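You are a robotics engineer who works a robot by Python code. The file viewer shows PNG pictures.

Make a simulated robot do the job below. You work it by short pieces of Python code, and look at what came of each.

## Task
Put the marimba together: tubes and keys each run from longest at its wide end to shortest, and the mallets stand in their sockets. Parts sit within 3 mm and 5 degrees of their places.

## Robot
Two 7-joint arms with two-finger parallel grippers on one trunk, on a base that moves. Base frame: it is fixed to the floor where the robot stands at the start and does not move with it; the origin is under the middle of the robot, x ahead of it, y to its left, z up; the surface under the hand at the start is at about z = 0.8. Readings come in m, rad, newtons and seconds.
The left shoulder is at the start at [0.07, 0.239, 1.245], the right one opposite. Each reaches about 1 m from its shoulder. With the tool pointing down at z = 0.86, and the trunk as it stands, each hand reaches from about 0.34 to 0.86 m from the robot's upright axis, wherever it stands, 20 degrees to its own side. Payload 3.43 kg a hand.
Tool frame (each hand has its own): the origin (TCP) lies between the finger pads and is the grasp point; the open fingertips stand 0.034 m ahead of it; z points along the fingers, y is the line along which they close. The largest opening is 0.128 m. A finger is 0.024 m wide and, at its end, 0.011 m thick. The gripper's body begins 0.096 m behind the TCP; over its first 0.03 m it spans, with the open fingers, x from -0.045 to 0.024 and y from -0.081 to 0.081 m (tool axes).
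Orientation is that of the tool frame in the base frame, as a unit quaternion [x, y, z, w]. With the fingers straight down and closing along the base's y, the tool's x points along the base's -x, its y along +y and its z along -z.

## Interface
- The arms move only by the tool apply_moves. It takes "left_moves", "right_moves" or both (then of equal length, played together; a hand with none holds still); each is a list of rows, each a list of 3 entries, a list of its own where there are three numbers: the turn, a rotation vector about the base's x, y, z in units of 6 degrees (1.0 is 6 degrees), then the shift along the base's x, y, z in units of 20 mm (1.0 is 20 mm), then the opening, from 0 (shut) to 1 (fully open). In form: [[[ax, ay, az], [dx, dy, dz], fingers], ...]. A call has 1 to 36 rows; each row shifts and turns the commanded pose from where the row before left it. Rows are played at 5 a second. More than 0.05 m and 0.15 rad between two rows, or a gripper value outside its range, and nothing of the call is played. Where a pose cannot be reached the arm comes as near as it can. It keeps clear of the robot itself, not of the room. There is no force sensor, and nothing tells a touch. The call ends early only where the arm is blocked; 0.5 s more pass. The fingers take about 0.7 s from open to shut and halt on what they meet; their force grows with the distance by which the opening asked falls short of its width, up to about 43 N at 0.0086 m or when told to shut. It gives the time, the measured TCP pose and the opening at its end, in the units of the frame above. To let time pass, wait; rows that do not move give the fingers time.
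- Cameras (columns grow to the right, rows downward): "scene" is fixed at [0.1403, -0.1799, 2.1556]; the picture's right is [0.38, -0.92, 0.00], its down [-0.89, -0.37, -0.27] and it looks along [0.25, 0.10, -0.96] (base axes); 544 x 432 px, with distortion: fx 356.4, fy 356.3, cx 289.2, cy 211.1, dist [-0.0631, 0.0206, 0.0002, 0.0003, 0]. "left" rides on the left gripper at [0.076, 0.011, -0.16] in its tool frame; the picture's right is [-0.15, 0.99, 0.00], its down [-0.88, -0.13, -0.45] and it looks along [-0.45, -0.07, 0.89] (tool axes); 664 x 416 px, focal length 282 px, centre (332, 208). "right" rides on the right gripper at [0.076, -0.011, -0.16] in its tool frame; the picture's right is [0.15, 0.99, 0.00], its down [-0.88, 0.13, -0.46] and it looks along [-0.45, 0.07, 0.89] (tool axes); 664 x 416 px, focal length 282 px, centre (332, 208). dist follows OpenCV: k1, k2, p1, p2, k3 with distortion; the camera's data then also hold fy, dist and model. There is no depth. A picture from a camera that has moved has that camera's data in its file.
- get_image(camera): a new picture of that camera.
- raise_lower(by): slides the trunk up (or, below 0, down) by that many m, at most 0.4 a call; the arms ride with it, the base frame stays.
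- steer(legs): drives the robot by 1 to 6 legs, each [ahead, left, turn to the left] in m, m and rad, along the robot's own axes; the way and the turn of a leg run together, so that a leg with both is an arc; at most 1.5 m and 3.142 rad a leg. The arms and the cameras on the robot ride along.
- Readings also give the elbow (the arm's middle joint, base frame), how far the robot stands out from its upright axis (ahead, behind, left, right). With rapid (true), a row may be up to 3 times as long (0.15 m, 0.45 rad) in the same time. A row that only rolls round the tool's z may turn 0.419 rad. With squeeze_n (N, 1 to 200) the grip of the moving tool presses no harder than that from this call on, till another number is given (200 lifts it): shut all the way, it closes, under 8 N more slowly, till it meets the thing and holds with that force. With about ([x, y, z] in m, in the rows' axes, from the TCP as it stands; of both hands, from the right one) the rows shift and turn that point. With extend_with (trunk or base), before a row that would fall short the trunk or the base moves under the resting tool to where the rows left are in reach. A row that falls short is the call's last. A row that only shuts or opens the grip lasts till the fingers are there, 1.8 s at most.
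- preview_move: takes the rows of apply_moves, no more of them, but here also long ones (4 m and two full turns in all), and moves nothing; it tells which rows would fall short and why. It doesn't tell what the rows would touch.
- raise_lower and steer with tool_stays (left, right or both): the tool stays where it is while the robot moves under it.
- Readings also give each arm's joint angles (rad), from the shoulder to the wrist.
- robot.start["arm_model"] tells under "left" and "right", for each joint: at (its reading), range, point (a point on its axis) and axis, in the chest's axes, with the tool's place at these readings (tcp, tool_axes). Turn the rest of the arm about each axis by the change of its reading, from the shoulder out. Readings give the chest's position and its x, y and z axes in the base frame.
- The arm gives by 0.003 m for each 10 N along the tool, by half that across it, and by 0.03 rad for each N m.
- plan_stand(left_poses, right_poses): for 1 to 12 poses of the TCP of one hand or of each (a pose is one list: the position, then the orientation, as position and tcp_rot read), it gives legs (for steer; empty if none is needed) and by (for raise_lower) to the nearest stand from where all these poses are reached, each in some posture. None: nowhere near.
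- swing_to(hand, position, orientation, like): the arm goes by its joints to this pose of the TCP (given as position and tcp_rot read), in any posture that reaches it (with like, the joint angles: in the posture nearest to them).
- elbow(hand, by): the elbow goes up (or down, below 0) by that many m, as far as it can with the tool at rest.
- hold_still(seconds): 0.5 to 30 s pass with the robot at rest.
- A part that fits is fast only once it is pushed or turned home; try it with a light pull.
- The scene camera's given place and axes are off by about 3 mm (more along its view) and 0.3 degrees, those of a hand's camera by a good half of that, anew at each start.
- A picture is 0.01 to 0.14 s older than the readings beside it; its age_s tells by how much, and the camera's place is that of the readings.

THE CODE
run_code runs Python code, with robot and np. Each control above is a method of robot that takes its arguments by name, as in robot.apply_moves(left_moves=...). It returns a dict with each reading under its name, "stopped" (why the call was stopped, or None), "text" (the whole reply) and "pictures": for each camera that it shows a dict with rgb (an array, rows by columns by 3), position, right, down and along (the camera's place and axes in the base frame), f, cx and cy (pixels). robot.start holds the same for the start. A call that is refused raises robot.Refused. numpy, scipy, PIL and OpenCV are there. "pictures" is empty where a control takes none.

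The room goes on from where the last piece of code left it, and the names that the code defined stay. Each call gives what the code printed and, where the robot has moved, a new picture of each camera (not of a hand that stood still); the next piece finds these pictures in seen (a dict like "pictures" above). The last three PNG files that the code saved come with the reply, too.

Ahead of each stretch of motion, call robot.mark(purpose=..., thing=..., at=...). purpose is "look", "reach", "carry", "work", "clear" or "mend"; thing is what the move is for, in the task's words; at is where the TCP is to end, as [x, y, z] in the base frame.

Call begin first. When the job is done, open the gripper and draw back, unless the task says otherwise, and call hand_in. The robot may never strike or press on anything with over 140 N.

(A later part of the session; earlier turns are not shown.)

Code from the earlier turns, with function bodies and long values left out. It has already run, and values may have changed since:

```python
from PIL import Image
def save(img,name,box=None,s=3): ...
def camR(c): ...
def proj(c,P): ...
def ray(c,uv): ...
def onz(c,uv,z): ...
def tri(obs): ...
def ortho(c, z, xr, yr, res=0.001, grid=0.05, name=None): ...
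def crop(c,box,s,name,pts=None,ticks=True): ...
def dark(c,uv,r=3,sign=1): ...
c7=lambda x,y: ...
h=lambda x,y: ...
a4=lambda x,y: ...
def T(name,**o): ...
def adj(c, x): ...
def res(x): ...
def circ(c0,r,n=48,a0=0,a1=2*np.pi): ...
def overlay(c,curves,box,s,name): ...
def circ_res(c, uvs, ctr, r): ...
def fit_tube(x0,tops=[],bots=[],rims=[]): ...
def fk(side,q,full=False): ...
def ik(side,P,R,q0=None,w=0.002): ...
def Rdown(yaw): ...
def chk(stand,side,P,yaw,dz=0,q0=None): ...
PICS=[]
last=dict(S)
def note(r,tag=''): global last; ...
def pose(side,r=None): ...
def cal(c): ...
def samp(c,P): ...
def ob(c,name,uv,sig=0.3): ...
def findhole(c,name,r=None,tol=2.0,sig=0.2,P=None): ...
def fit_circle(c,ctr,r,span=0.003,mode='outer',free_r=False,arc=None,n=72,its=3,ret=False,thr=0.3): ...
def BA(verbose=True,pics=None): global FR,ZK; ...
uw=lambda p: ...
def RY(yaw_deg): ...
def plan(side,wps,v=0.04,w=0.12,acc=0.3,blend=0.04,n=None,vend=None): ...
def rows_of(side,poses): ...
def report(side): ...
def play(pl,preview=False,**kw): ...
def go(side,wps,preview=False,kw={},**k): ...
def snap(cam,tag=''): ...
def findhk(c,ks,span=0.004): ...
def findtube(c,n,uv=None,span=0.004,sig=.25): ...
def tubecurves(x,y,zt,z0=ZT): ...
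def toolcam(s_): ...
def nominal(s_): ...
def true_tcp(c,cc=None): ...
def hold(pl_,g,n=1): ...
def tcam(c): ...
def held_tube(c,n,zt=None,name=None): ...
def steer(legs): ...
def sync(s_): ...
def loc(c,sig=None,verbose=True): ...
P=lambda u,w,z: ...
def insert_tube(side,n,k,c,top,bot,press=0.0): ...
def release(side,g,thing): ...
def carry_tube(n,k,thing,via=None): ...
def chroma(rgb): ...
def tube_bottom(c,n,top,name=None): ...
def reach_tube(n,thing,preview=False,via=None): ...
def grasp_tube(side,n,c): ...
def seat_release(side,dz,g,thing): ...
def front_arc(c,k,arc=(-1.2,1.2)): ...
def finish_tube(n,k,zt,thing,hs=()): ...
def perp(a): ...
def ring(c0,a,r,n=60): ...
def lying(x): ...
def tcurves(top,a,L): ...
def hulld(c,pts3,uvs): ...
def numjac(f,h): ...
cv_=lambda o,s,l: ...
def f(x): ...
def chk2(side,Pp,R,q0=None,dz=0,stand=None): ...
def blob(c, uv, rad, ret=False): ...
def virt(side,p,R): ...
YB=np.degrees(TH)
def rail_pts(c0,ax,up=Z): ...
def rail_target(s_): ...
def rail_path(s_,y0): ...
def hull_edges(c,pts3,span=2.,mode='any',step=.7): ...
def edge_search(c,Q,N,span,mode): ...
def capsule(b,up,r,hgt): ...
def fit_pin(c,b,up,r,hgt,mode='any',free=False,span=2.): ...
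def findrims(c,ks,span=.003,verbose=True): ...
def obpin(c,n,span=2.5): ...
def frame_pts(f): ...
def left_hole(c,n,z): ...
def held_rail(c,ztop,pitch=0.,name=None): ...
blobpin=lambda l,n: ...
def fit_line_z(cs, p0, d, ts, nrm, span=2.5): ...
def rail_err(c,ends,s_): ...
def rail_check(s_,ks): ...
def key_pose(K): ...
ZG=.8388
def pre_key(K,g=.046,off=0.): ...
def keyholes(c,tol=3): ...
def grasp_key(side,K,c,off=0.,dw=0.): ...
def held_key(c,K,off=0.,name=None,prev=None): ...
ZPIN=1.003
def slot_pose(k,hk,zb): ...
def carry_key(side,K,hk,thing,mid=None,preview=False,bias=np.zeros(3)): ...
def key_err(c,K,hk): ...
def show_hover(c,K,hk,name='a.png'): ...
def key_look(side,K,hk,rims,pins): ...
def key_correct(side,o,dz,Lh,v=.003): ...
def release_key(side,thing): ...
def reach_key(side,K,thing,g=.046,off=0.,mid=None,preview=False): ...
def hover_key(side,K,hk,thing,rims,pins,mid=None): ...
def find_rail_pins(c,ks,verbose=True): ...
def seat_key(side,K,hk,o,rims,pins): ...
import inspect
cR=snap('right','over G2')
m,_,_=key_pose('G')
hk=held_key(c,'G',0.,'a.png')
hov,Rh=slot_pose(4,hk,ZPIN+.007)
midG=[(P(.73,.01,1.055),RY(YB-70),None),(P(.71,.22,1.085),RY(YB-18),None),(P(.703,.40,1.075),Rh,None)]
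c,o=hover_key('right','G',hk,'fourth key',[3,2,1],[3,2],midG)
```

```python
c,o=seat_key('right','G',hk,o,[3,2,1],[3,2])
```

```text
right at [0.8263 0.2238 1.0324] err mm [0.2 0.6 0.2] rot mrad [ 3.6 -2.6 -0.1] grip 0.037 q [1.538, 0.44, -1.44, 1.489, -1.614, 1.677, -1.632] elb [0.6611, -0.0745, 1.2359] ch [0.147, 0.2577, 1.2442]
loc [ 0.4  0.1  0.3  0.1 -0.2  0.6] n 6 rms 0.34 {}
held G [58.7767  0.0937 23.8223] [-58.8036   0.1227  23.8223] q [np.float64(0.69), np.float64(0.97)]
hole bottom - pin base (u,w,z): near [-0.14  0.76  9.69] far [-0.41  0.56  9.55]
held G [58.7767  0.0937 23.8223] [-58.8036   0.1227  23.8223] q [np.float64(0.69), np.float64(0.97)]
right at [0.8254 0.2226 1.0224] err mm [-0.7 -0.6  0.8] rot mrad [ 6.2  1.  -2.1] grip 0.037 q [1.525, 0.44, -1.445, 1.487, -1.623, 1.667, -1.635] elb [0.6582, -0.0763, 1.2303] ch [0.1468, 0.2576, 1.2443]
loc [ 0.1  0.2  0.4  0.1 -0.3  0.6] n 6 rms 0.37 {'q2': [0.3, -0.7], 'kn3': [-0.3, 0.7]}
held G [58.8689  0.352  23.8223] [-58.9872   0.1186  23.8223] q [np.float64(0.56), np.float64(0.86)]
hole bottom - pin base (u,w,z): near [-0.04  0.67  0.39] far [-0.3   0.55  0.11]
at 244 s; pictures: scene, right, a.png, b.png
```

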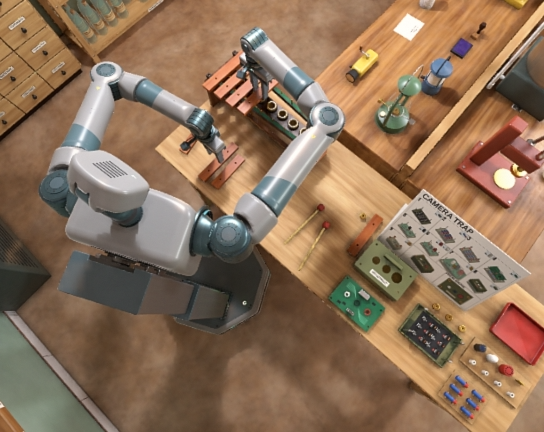

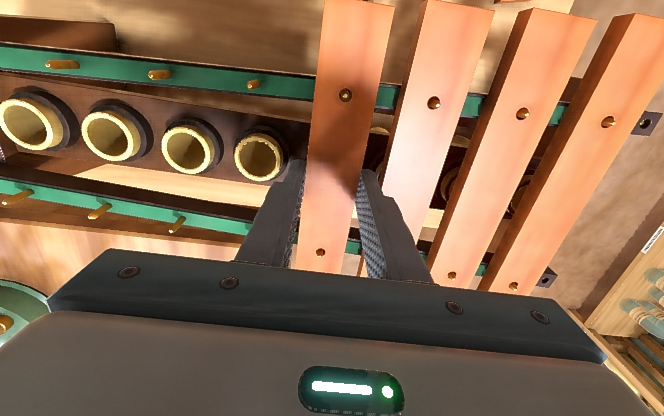

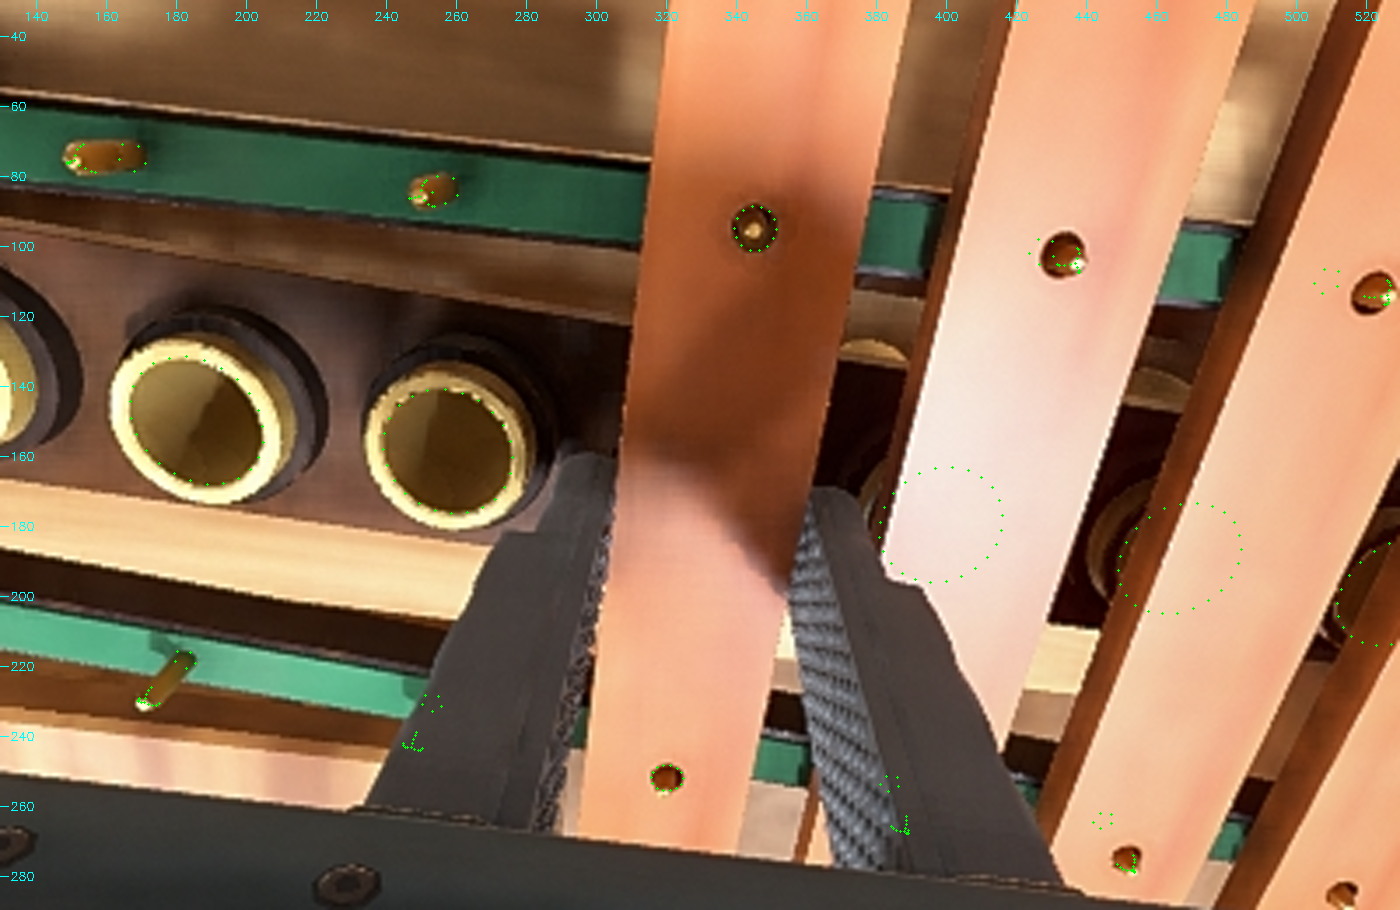

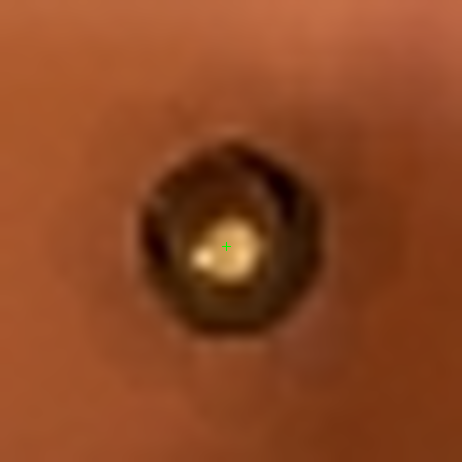

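```python
release_key('right','fourth key')
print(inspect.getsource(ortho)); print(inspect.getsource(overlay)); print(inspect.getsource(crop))
print([(c_['i'],c_['cam'],c_['tag']) for c_ in PICS if c_['cam']=='right'])
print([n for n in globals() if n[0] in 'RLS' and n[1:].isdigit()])
```

```text
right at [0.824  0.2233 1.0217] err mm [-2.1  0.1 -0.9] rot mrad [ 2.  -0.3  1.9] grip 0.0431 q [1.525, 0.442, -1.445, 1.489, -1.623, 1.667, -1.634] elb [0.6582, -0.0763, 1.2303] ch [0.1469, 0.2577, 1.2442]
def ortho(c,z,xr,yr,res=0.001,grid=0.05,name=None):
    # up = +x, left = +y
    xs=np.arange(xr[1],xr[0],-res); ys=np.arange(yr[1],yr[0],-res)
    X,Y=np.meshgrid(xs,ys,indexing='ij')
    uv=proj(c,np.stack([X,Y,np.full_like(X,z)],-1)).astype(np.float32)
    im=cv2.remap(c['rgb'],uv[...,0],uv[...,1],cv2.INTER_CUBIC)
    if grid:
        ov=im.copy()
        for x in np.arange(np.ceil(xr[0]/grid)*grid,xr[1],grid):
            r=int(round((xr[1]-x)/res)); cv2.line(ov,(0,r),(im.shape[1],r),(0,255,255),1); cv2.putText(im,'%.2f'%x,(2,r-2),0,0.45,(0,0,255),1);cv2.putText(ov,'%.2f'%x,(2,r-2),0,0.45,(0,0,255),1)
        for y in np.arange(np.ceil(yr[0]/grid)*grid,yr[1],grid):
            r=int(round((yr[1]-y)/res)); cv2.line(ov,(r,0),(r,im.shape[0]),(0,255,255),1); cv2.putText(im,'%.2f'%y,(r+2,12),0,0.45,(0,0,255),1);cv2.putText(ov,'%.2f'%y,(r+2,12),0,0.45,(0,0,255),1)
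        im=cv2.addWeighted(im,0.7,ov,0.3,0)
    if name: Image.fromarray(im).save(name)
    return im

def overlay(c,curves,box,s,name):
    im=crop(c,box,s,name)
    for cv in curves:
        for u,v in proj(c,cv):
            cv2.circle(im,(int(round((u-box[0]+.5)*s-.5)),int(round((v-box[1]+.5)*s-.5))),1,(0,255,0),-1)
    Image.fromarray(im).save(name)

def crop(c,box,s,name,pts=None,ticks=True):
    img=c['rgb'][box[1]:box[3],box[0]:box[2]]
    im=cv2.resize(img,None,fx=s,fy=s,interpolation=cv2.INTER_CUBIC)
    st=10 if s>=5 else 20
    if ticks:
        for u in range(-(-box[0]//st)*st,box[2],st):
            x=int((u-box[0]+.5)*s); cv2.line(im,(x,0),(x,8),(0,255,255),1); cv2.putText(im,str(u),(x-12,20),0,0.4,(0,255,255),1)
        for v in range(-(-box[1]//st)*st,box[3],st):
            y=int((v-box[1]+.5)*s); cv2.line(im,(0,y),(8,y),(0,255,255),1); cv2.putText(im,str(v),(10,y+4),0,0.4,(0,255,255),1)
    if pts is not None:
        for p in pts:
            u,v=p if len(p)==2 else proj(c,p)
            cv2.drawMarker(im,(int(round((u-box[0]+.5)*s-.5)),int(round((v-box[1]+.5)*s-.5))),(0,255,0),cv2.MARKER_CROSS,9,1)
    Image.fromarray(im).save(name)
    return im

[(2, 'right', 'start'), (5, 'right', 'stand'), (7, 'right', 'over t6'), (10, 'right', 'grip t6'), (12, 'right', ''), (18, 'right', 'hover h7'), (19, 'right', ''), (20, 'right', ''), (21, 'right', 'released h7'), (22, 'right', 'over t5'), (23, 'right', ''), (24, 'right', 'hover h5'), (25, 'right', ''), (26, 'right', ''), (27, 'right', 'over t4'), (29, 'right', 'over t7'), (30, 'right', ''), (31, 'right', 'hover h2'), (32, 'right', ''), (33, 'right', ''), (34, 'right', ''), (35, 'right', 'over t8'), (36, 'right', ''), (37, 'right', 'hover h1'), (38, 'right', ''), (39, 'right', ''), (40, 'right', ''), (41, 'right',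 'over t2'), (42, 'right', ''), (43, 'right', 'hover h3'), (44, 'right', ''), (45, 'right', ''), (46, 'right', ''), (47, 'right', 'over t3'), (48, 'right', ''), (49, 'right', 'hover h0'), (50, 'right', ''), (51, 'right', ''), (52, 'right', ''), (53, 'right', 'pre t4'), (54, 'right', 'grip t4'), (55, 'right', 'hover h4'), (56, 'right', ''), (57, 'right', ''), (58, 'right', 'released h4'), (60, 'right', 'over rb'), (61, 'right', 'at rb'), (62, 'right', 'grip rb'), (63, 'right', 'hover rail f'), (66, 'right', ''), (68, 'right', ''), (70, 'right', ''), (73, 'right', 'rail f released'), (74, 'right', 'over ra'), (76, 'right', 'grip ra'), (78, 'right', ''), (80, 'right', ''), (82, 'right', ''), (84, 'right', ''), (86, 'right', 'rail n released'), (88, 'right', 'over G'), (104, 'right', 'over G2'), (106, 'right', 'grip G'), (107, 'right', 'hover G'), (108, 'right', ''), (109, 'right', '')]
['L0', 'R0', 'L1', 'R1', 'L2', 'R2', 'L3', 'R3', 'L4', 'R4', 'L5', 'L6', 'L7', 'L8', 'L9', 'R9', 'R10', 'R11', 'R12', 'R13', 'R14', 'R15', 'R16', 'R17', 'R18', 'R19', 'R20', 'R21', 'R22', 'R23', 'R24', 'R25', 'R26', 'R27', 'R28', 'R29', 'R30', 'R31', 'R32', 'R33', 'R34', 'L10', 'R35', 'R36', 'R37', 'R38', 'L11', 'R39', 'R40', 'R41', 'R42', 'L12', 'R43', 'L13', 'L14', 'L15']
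at 245 s; pictures: scene, right
```

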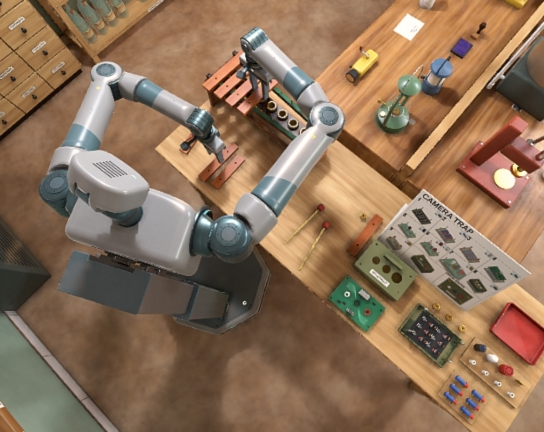

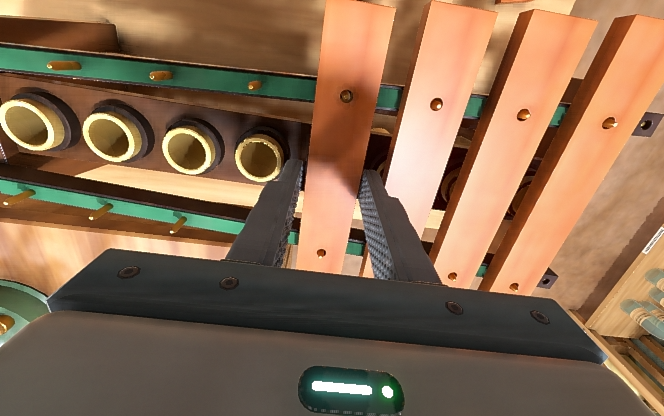

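```python
mH=key_pose('H')[0]
cands=[]
for c_ in PICS:
    if c_['cam']=='scene': continue
    cc=cal(c_); d=(mH-cc['position'])@cc['along']
    if d>0:
        uv=proj(cc,mH)
        if 10<uv[0]<654 and 10<uv[1]<400 and (uv[1]<250 or uv[0]<50): cands.append((c_['i'],c_['tag'],np.round(uv),round(d,3)))
print(cands)
ims=[PICS[i]['rgb'] for i,*_ in cands][:8]
while len(ims)%2: ims.append(ims[0]*0)
Image.fromarray(np.vstack([np.hstack(ims[i:i+2]) for i in range(0,len(ims),2)])).save('a.png')
cS=snap('scene'); crop(cS,(330,185,450,305),8,'b.png')
```

```text
[(2, 'start', array([278., 150.]), np.float64(0.466)), (5, 'stand', array([93., 18.]), np.float64(0.383)), (12, '', array([332., 193.]), np.float64(0.543)), (22, 'over t5', array([169., 166.]), np.float64(0.356)), (23, '', array([140., 179.]), np.float64(0.306)), (27, 'over t4', array([497., 158.]), np.float64(0.334)), (47, 'over t3', array([329., 223.]), np.float64(0.318)), (53, 'pre t4', array([469., 156.]), np.float64(0.255)), (54, 'grip t4', array([499., 200.]), np.float64(0.211)), (60, 'over rb', array([ 25., 148.]), np.float64(0.232)), (88, 'over G', array([179., 242.]), np.float64(0.28)), (104, 'over G2', array([179., 243.]), np.float64(0.282))]
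at 245 s; pictures: a.png, b.png
```

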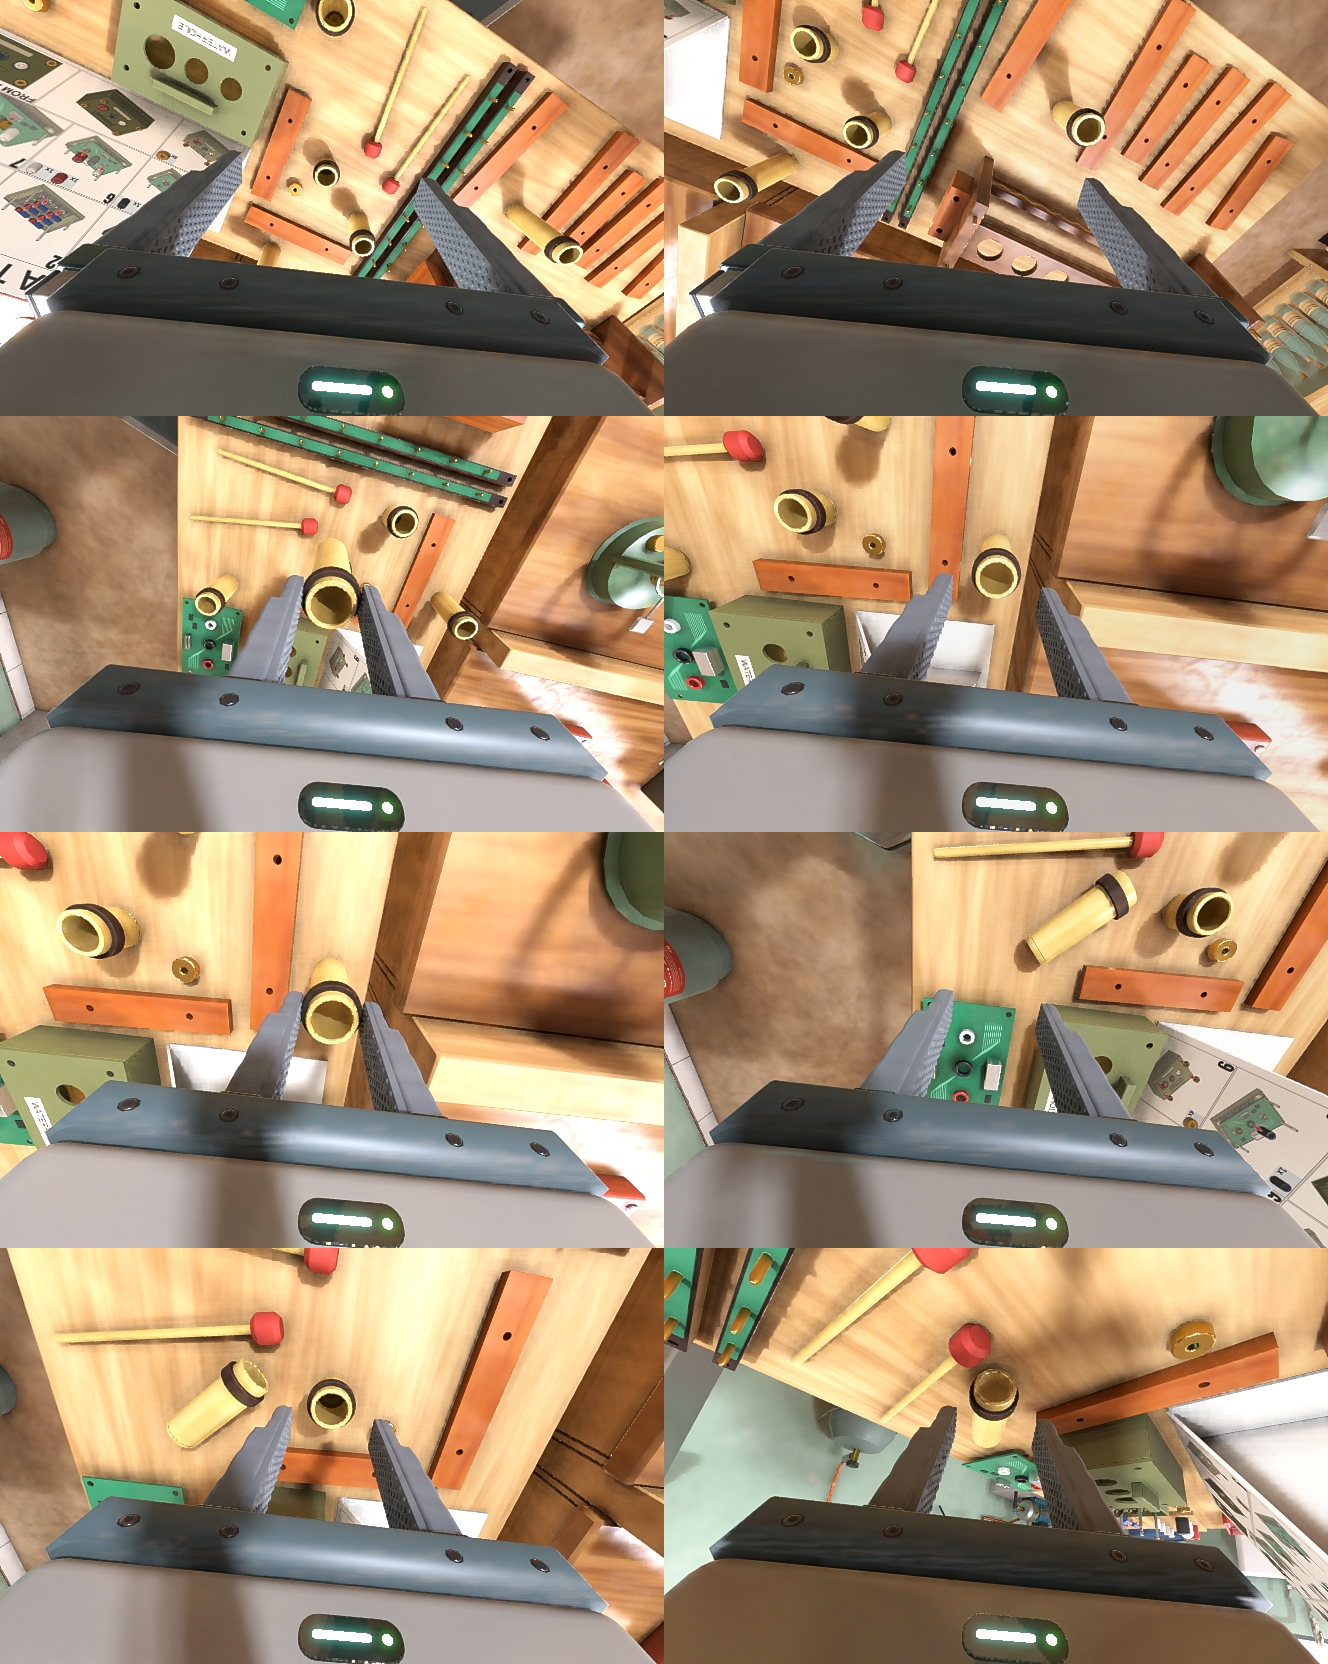

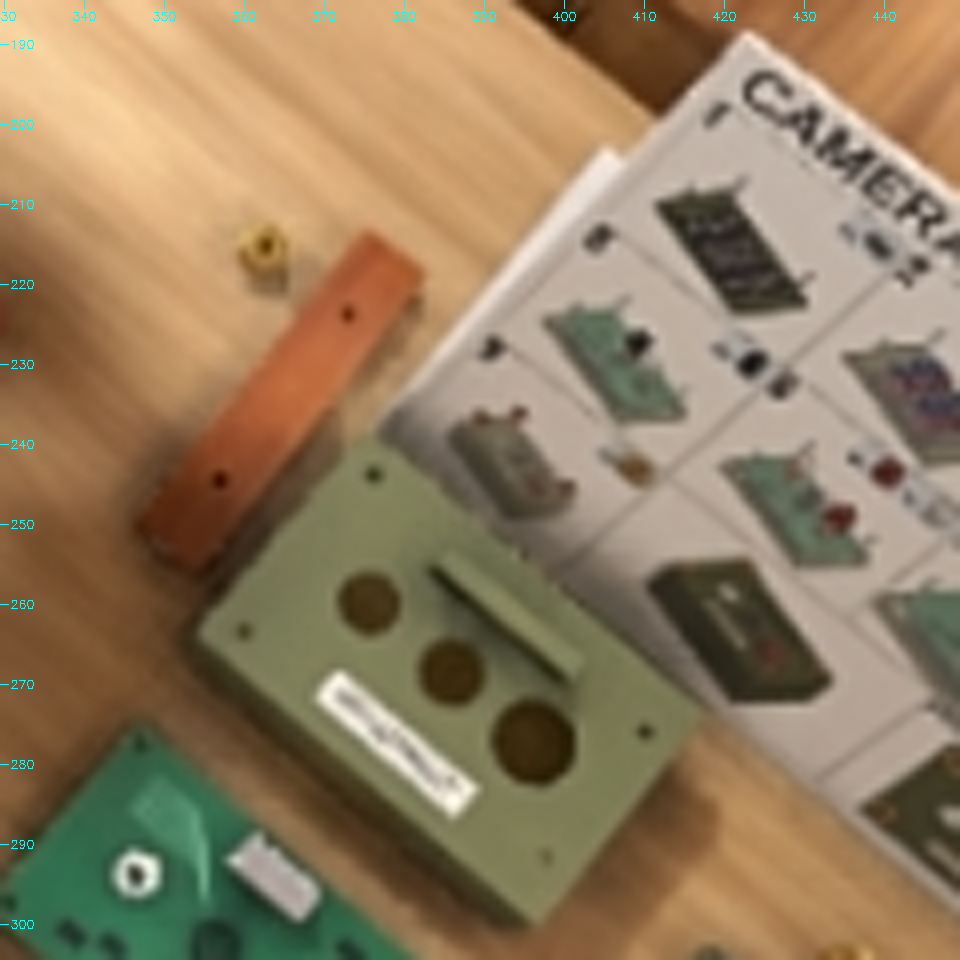

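```python
crop(PICS[22],(40,120,300,290),5,'a.png'); crop(PICS[23],(0,130,260,300),5,'b.png'); crop(PICS[53],(390,70,650,240),5,'c.png')
```

```text
at 245 s; pictures: a.png, b.png, c.png
```

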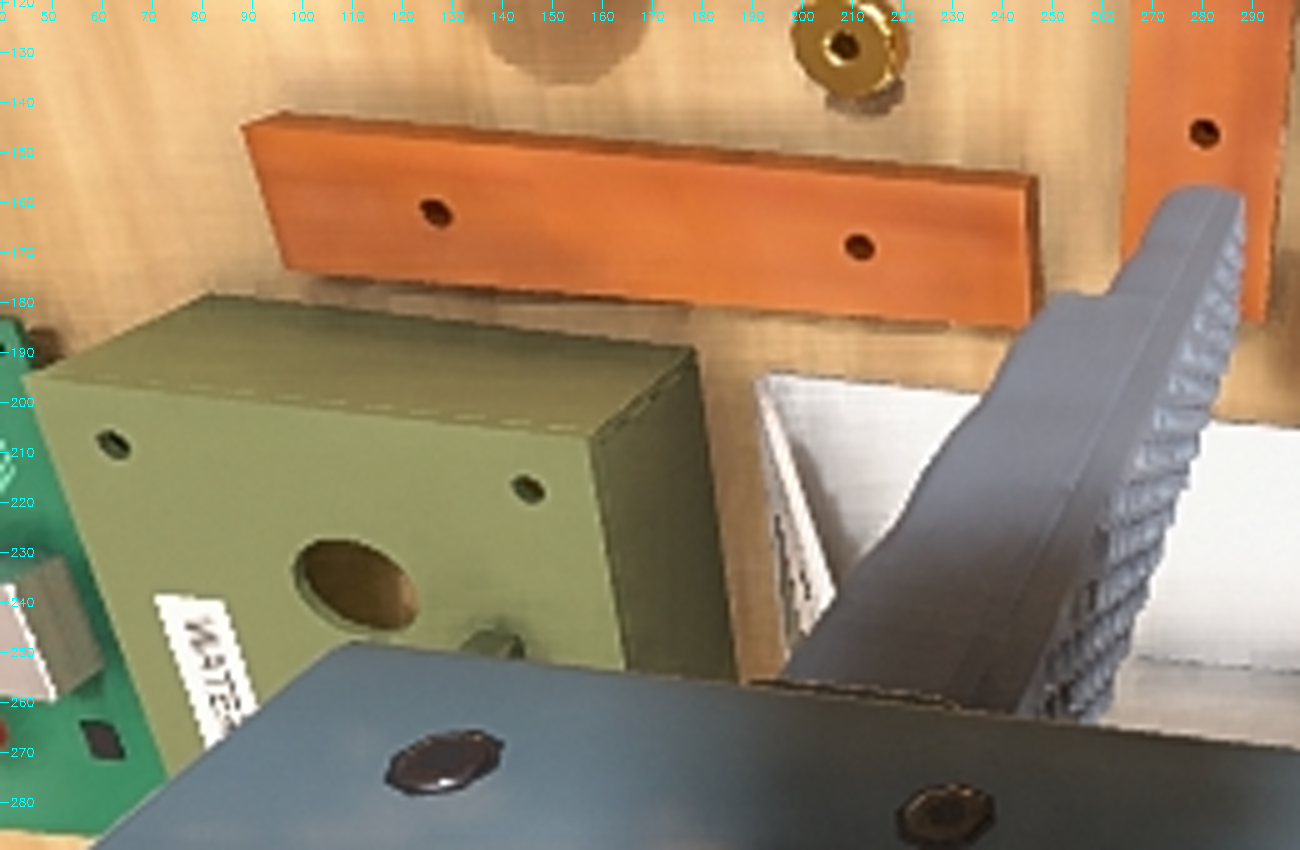

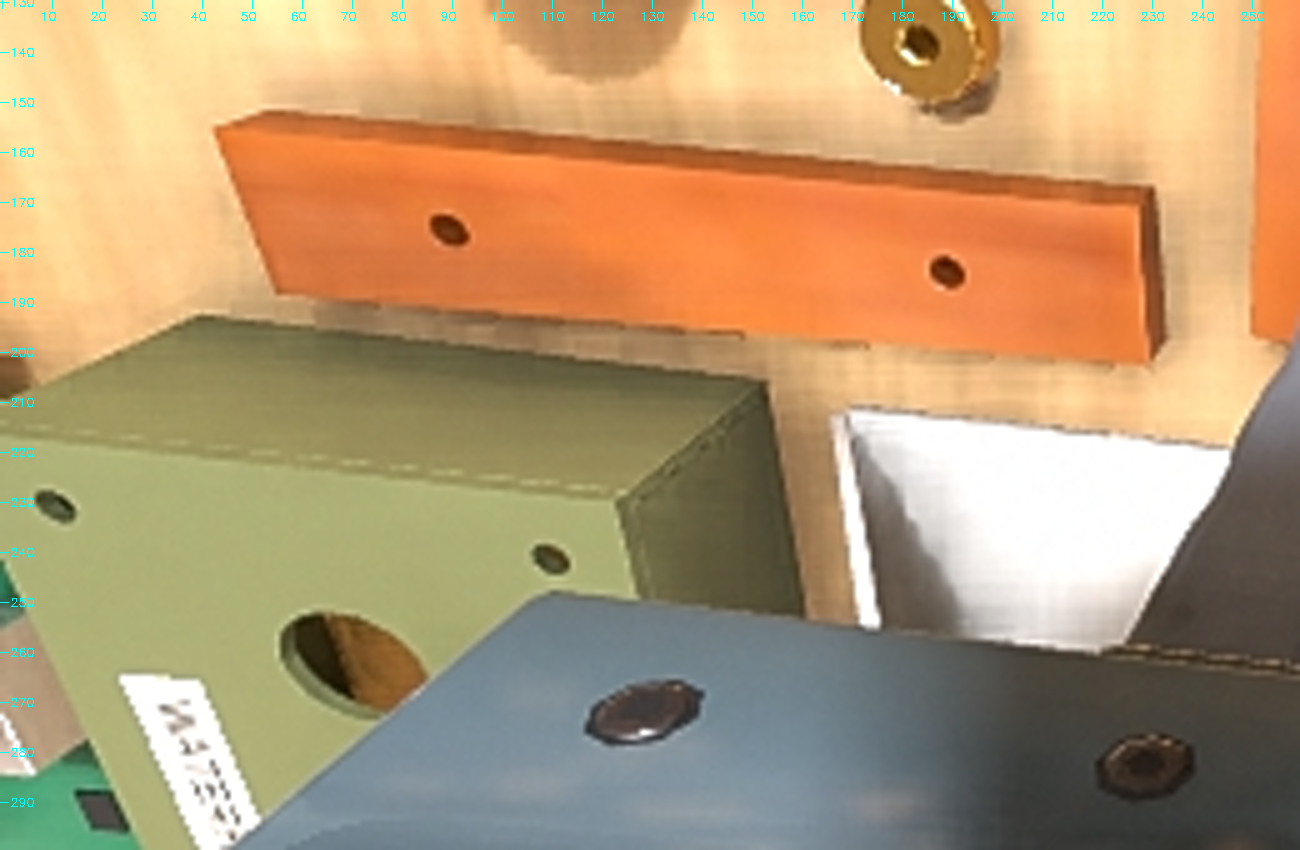

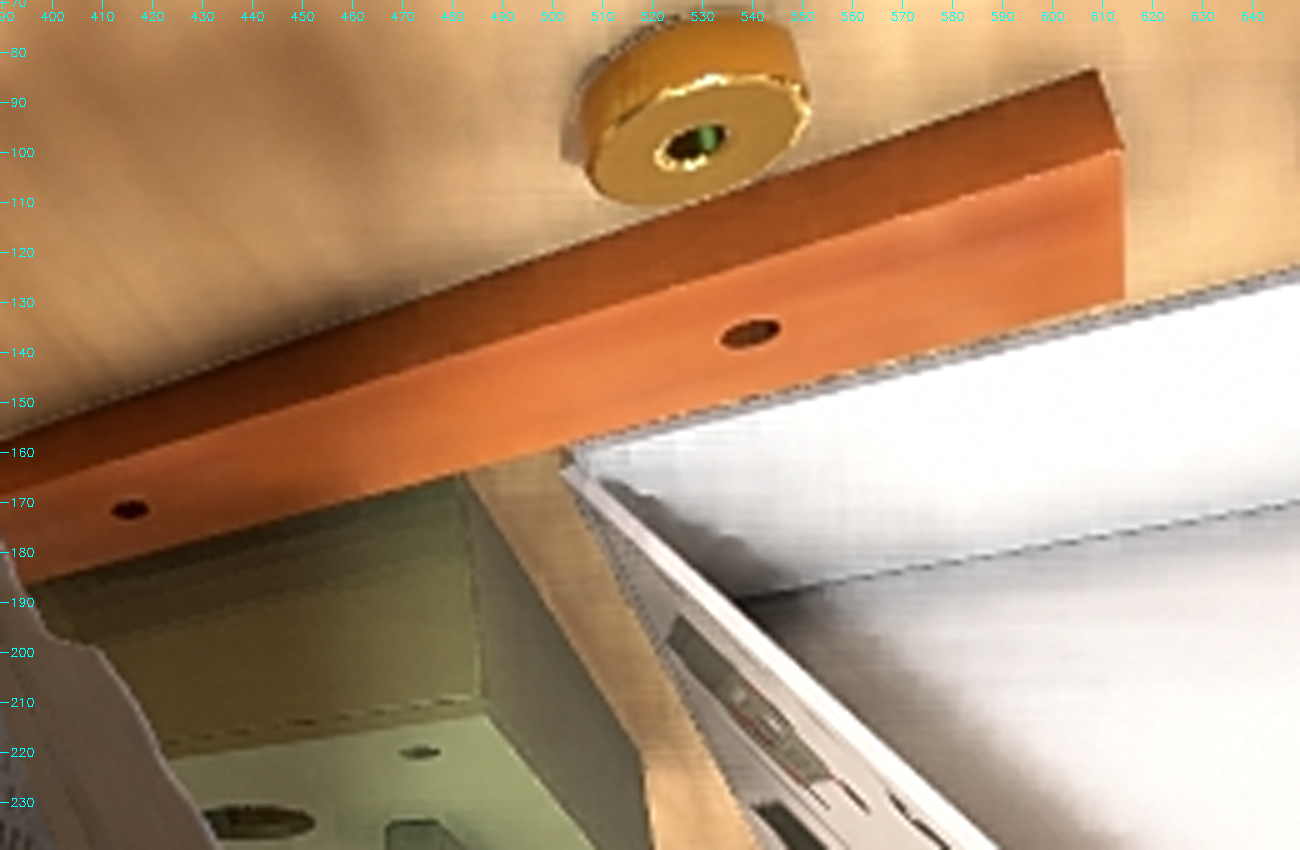

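```python
m,y,_=key_pose('H'); RH=RY(y); ax=-RH[:,0]; lat=RH[:,1]
def relH(p): return np.round([(p-m)@ax*1000,(p-m)@lat*1000,(p[2]-.8005)*1000],1)
c22,c23,c53=cal(PICS[22]),cal(PICS[23]),cal(PICS[53])
def T(*a):
    r=tri(list(a)); return r[0] if isinstance(r,tuple) else r
print('lid top corner',relH(T((c22,(158,207.5)),(c23,(123.5,229.5)),(c53,(486.5,212)))))
print('lid bottom corner',relH(onz(c22,(178.5,189),.8005)),relH(onz(c23,(152.5,206),.8005)))
print('lid near bottom corner',relH(onz(c22,(81,178.5),.8005)),relH(onz(c23,(39,192.5),.8005)))
print('board corner',relH(T((c22,(190.5,195.5)),(c23,(166,213)),(c53,(501.5,162.5)))))
print('board base',relH(onz(c23,(245,219),.8025)))
print('nut',relH(T((c22,(208.5,128.5)),(c23,(183.5,138.5)),(c53,(528,98.5)))))
print('key corners',relH(onz(c23,(227,171),.8144)),relH(onz(c23,(229.5,202.5),.8144)),relH(onz(c23,(42.5,155),.8144)),relH(onz(c23,(55,188),.8144)))
# finger profile from the tool camera
c_=PICS[104]; tc=tcam(c_); print(c_['grip'])
crop(c_,(200,140,470,300),5,'a.png')
```

```text
lid top corner [ -0.6 -39.4  54.5]
lid bottom corner [ -1.3 -38.5   0. ] [ -2.2 -40.8   0. ]
lid near bottom corner [-129.2  -34.     0. ] [-129.8  -34.8    0. ]
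board corner [ 15.1 -46.    3.3]
board base [107.5 -47.5   2. ]
nut [53.7 49.9 13.9]
key corners [94.6 17.7 13.9] [ 94.5 -20.2  13.9] [-94.9  17.7  13.9] [-95.3 -19.8  13.9]
0.0456
at 245 s; pictures: a.png
```

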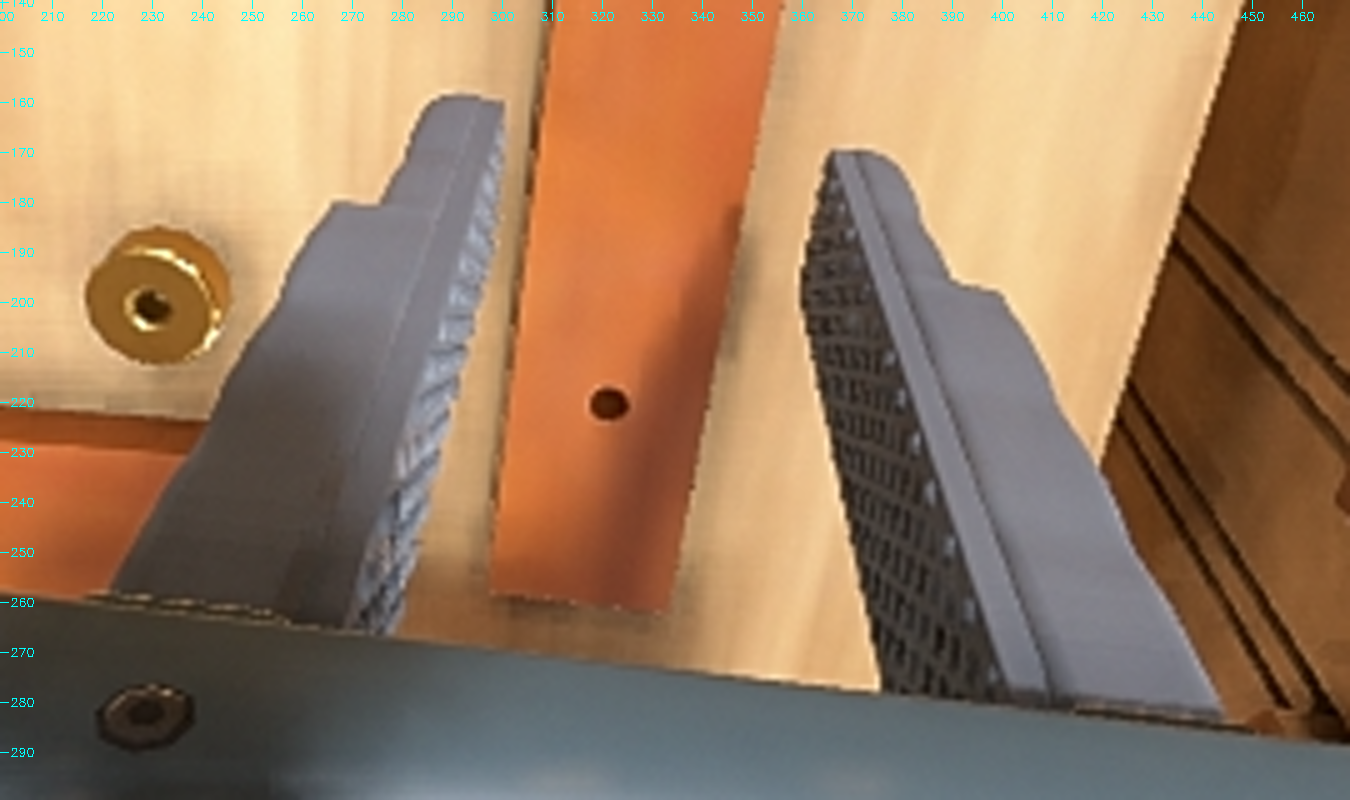

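```python
def onx(tc,uv,x):
    d=ray(tc,uv); t=(x-tc['position'][0])/d[0]; return tc['position']+t*d
for uv in [(300,160),(286,159),(276,181),(266,180),(256,200),(240,226),(222,257),(366,170),(380,174),(389,195),(400,199),(420,236),(444,282)]:
    print(uv,np.round(onx(tc,uv,.012)*1000,1))
p_,R_,g_=pre_key('H',.044,.021); print(uw(p_),chk2('right',p_,R_,last['right_joint angles']))
midH=[(P(.68,.22,1.085),None,None),(P(.635,-.08,1.03),R_,g_)]
reach_key('right','H','sixth key',g=.044,off=.021,mid=midH,preview=True)
```

```text
(300, 160) [ 12.  -23.5  30.3]
(286, 159) [ 12.  -32.9  28.2]
(276, 181) [ 12.  -32.7 -12.6]
(266, 180) [ 12.  -38.2 -13.1]
(256, 200) [ 12.  -37.7 -38.8]
(240, 226) [ 12.  -38.3 -63. ]
(222, 257) [ 12.  -38.5 -83.3]
(366, 170) [12.  23.4 29. ]
(380, 174) [12.  32.8 24.6]
(389, 195) [ 12.   32.6 -10.5]
(400, 199) [ 12.   38.4 -14.1]
(420, 236) [ 12.   39.  -52.9]
(444, 282) [ 12.   39.1 -82.9]
[ 0.6219 -0.1465  0.888 ] (array([ 1.34,  1.8 , -1.75,  1.93, -1.67,  1.18, -2.58]), np.float64(0.0), 'elb', array([ 0.228, -0.402,  1.256]), 'wr', array([ 0.535, -0.349,  1.124]))
26 every row is in reach
at 245 s; pictures: scene
```

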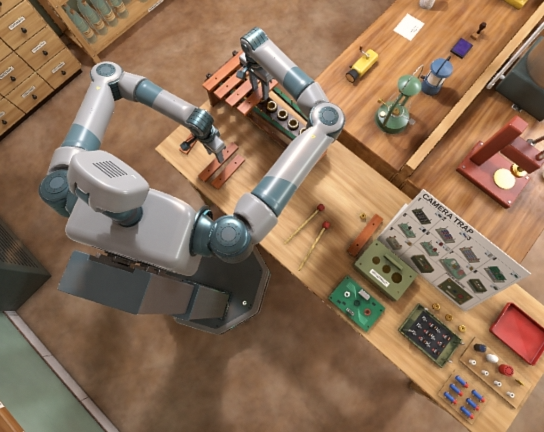

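```python
cR=reach_key('right','H','sixth key',g=.044,off=.021,mid=midH)
cL=snap('left','over C2'); print(keyholes(cL)); loc(cL)
m,_,_=key_pose('C'); robot.mark(purpose='reach',thing='fifth key',at=[m[0],m[1],ZG])
c=grasp_key('left','C',cL); print(c['grip'])
hk=held_key(c,'C',0.,'a.png')
carry_key('left','C',hk,'fifth key',preview=True)
```

```text
right at [ 0.5335 -0.3497  0.8887] err mm [-1.7 -0.7  0.7] rot mrad [ 4.2  1.4 -1.2] grip 0.0443 q [1.316, 1.819, -1.719, 1.95, -1.66, 1.18, -2.58] elb [0.2217, -0.4019, 1.254] ch [0.1459, 0.2553, 1.2423]
[('H0', np.float64(3.6)), ('H1', np.float64(3.64))]
loc [-0.1  0.3 -0.7 -0.1  0.1 -0.3] n 2 rms 0.1 {}
[('A0', np.float64(3.6)), ('A1', np.float64(3.72)), ('C0', np.float64(3.55)), ('C1', np.float64(3.05)), ('D1', np.float64(3.82))]
loc [-0.5  0.2  1.2 -0.   0.4 -1. ] n 5 rms 0.36 {'C1': [-0.4, 1.0]}
tip-cmd [ 0.398  -0.5526  0.7144] rot [-0.369   2.6677  1.4256]
left at [0.5707 0.3143 0.8398] err mm [-0.9  0.4  1.4] rot mrad [-1.3  4.3 -0.7] grip 0.0369 q [1.304, 0.305, -1.759, 2.042, -1.922, 1.454, -1.803] elb [0.568, 0.6497, 1.127] ch [0.1459, 0.2553, 1.2423]
0.0369
held C [56.3418 -0.1502 23.559 ] [-54.9594  -0.1359  23.559 ] q [np.float64(0.75), np.float64(0.92)]
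rows 19 clear over pins 0.0085
19 every row is in reach
at 253 s; pictures: scene, right, left, a.png
```

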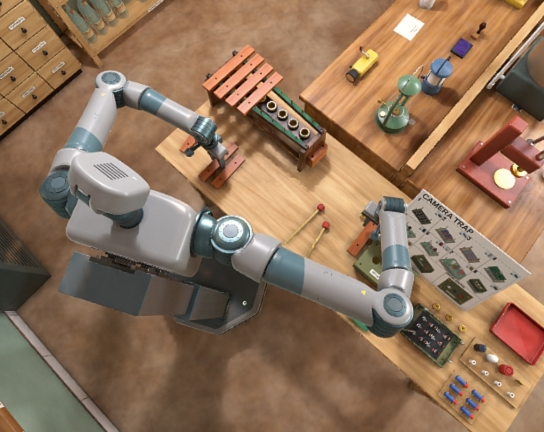

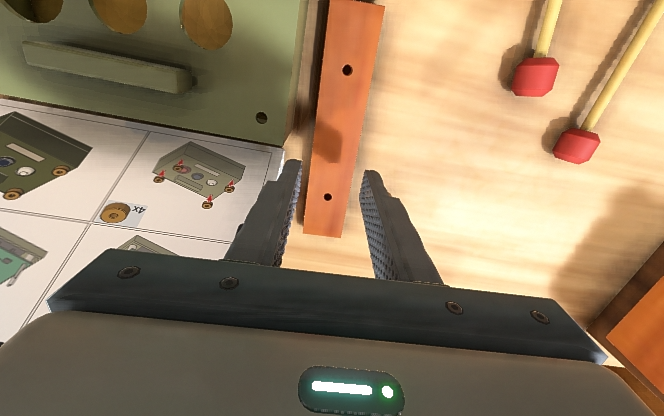

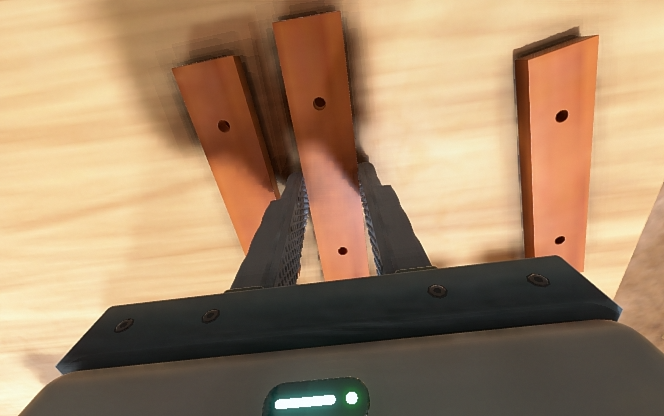

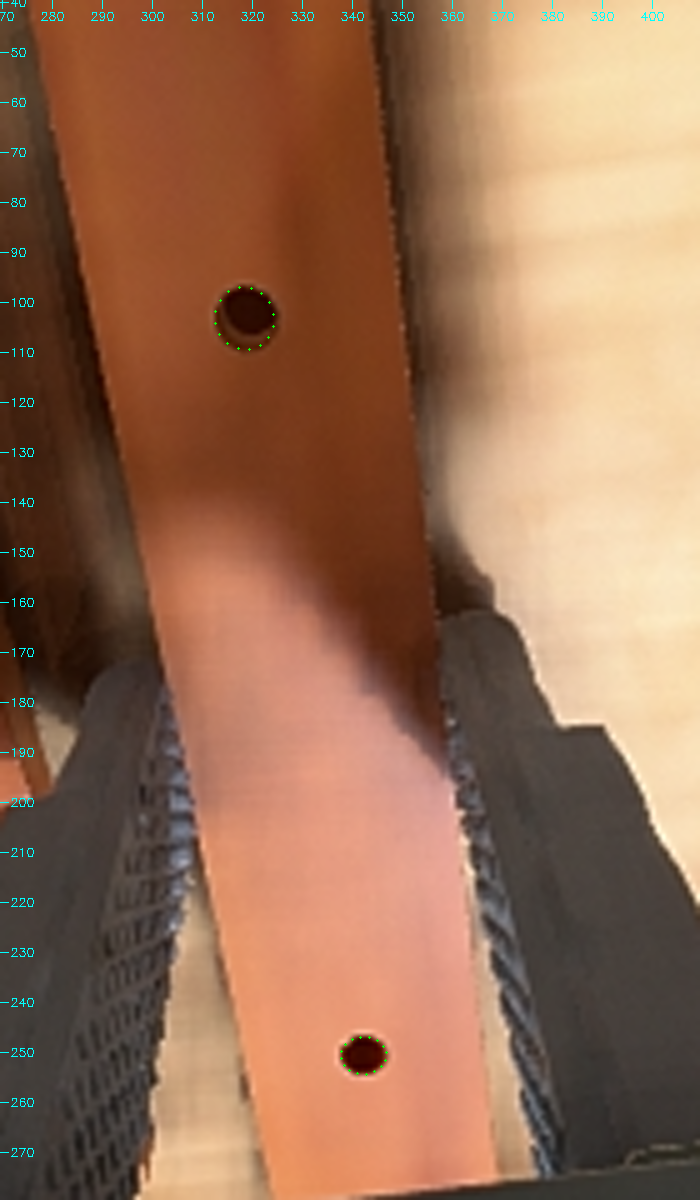

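```python
c,o=hover_key('left','C',hk,'fifth key',[2,1,0],[2,1])
```

```text
rows 19 clear over pins 0.0085
left at [0.8084 0.1687 1.0489] err mm [ 1.  -0.7  1.3] rot mrad [-1.6  2.3  3.3] grip 0.0369 q [1.618, -0.183, -1.513, 0.981, -1.557, 1.635, -2.438] elb [0.608, 0.4477, 1.2659] ch [0.1454, 0.2547, 1.2436]
114 [(2, [0.9, -0.3], np.float64(14.2), np.float64(0.9)), (1, [0.4, 0.0], np.float64(14.1), np.float64(1.0)), (0, [0.5, -0.3], np.float64(14.0), np.float64(1.0))]
[('kn2', [-0.8, 0.2], np.float64(0.96)), ('kf2', [-0.8, -0.4], np.float64(0.91)), ('kn1', [-0.7, 0.0], np.float64(0.86)), ('kf1', [-0.2, 0.1], np.float64(0.88))]
loc [-0.3 -0.3  0.4  0.3 -0.2  0.1] n 6 rms 0.34 {'kn2': [0.0, 0.7]}
held C [56.193  -0.1234 23.559 ] [-54.8915  -0.1722  23.559 ] q [np.float64(0.83), np.float64(0.97)]
hole bottom - pin base (u,w,z): near [ 1.43 -0.92 25.66] far [ 1.12 -0.41 25.38]
at 258 s; pictures: scene, left, a.png, b.png
```

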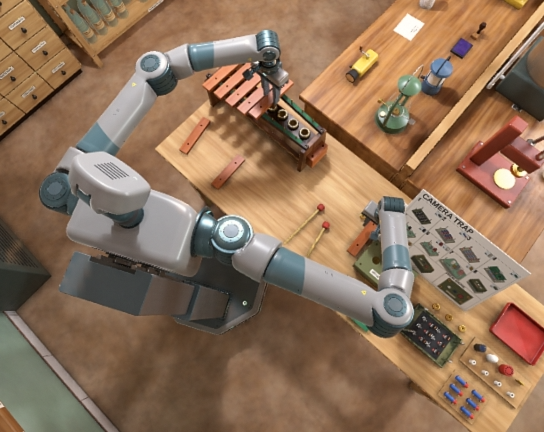

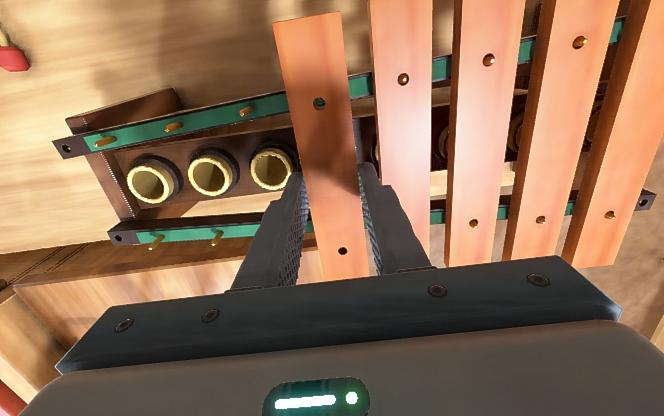

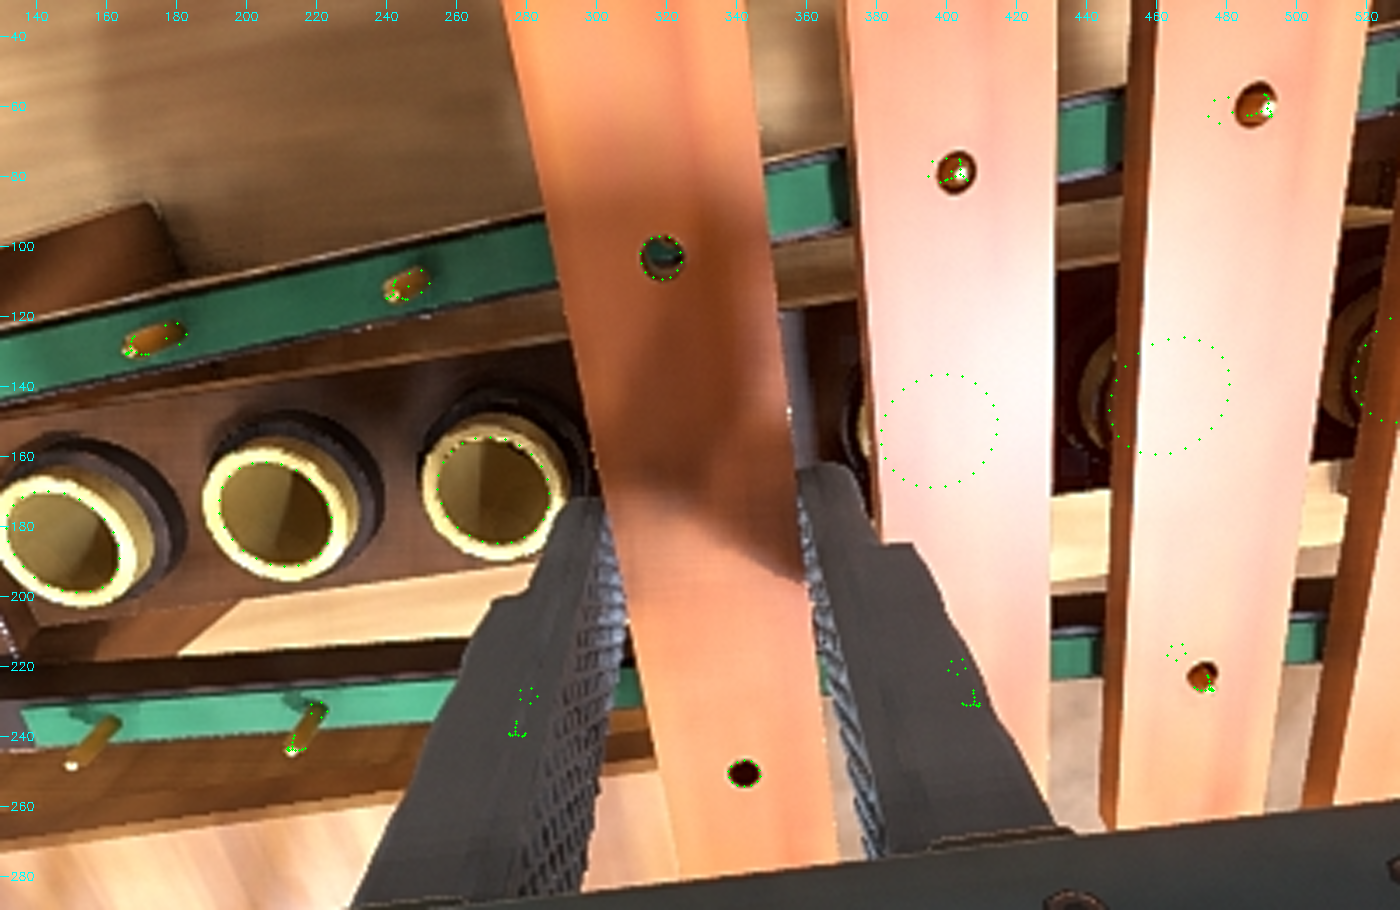

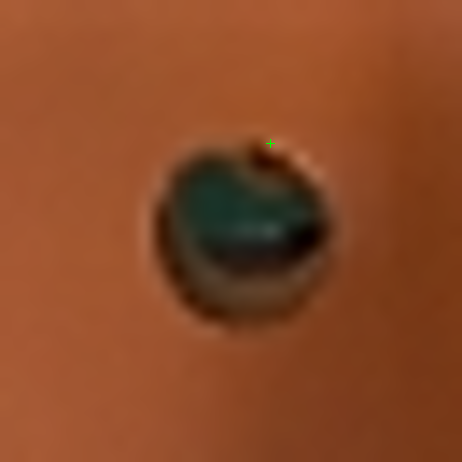

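```python
c,o=seat_key('left','C',hk,o,[2,1,0],[2,1])
```

```text
left at [0.8058 0.1687 1.032 ] err mm [-0.7 -1.8 -0.5] rot mrad [ 3.   5.6 -0.3] grip 0.0369 q [1.597, -0.18, -1.525, 0.993, -1.569, 1.618, -2.44] elb [0.6056, 0.4468, 1.2566] ch [0.1453, 0.2546, 1.2436]
loc [-0.4 -0.2  0.2  0.2 -0.4  0.2] n 6 rms 0.37 {'kn1': [0.1, 0.7]}
held C [56.211 -0.01  23.559] [-54.9044  -0.1566  23.559 ] q [np.float64(0.92), np.float64(1.0)]
hole bottom - pin base (u,w,z): near [-0.29 -0.61  9.94] far [-0.6  -1.    9.33]
held C [56.211 -0.01  23.559] [-54.9044  -0.1566  23.559 ] q [np.float64(0.92), np.float64(1.0)]
left at [0.8053 0.1701 1.023 ] err mm [-1.2 -0.4  1.1] rot mrad [-1.6  2.3 -2.3] grip 0.0369 q [1.585, -0.176, -1.534, 0.997, -1.576, 1.604, -2.44] elb [0.6077, 0.4509, 1.2524] ch [0.145, 0.2547, 1.2437]
loc [-0.6  0.   0.7  0.3 -0.1 -0.1] n 5 rms 0.42 {'kn2': [-0.2, 0.7], 'kn1': [-0.0, 0.9]}
held C [56.2023 -0.1343 23.559 ] [-54.8733  -0.0704  23.559 ] q [np.float64(0.64), np.float64(0.83)]
hole bottom - pin base (u,w,z): near [0.09 0.1  0.73] far [-0.23 -0.63  0.4 ]
at 261 s; pictures: scene, left, a.png, b.png
```

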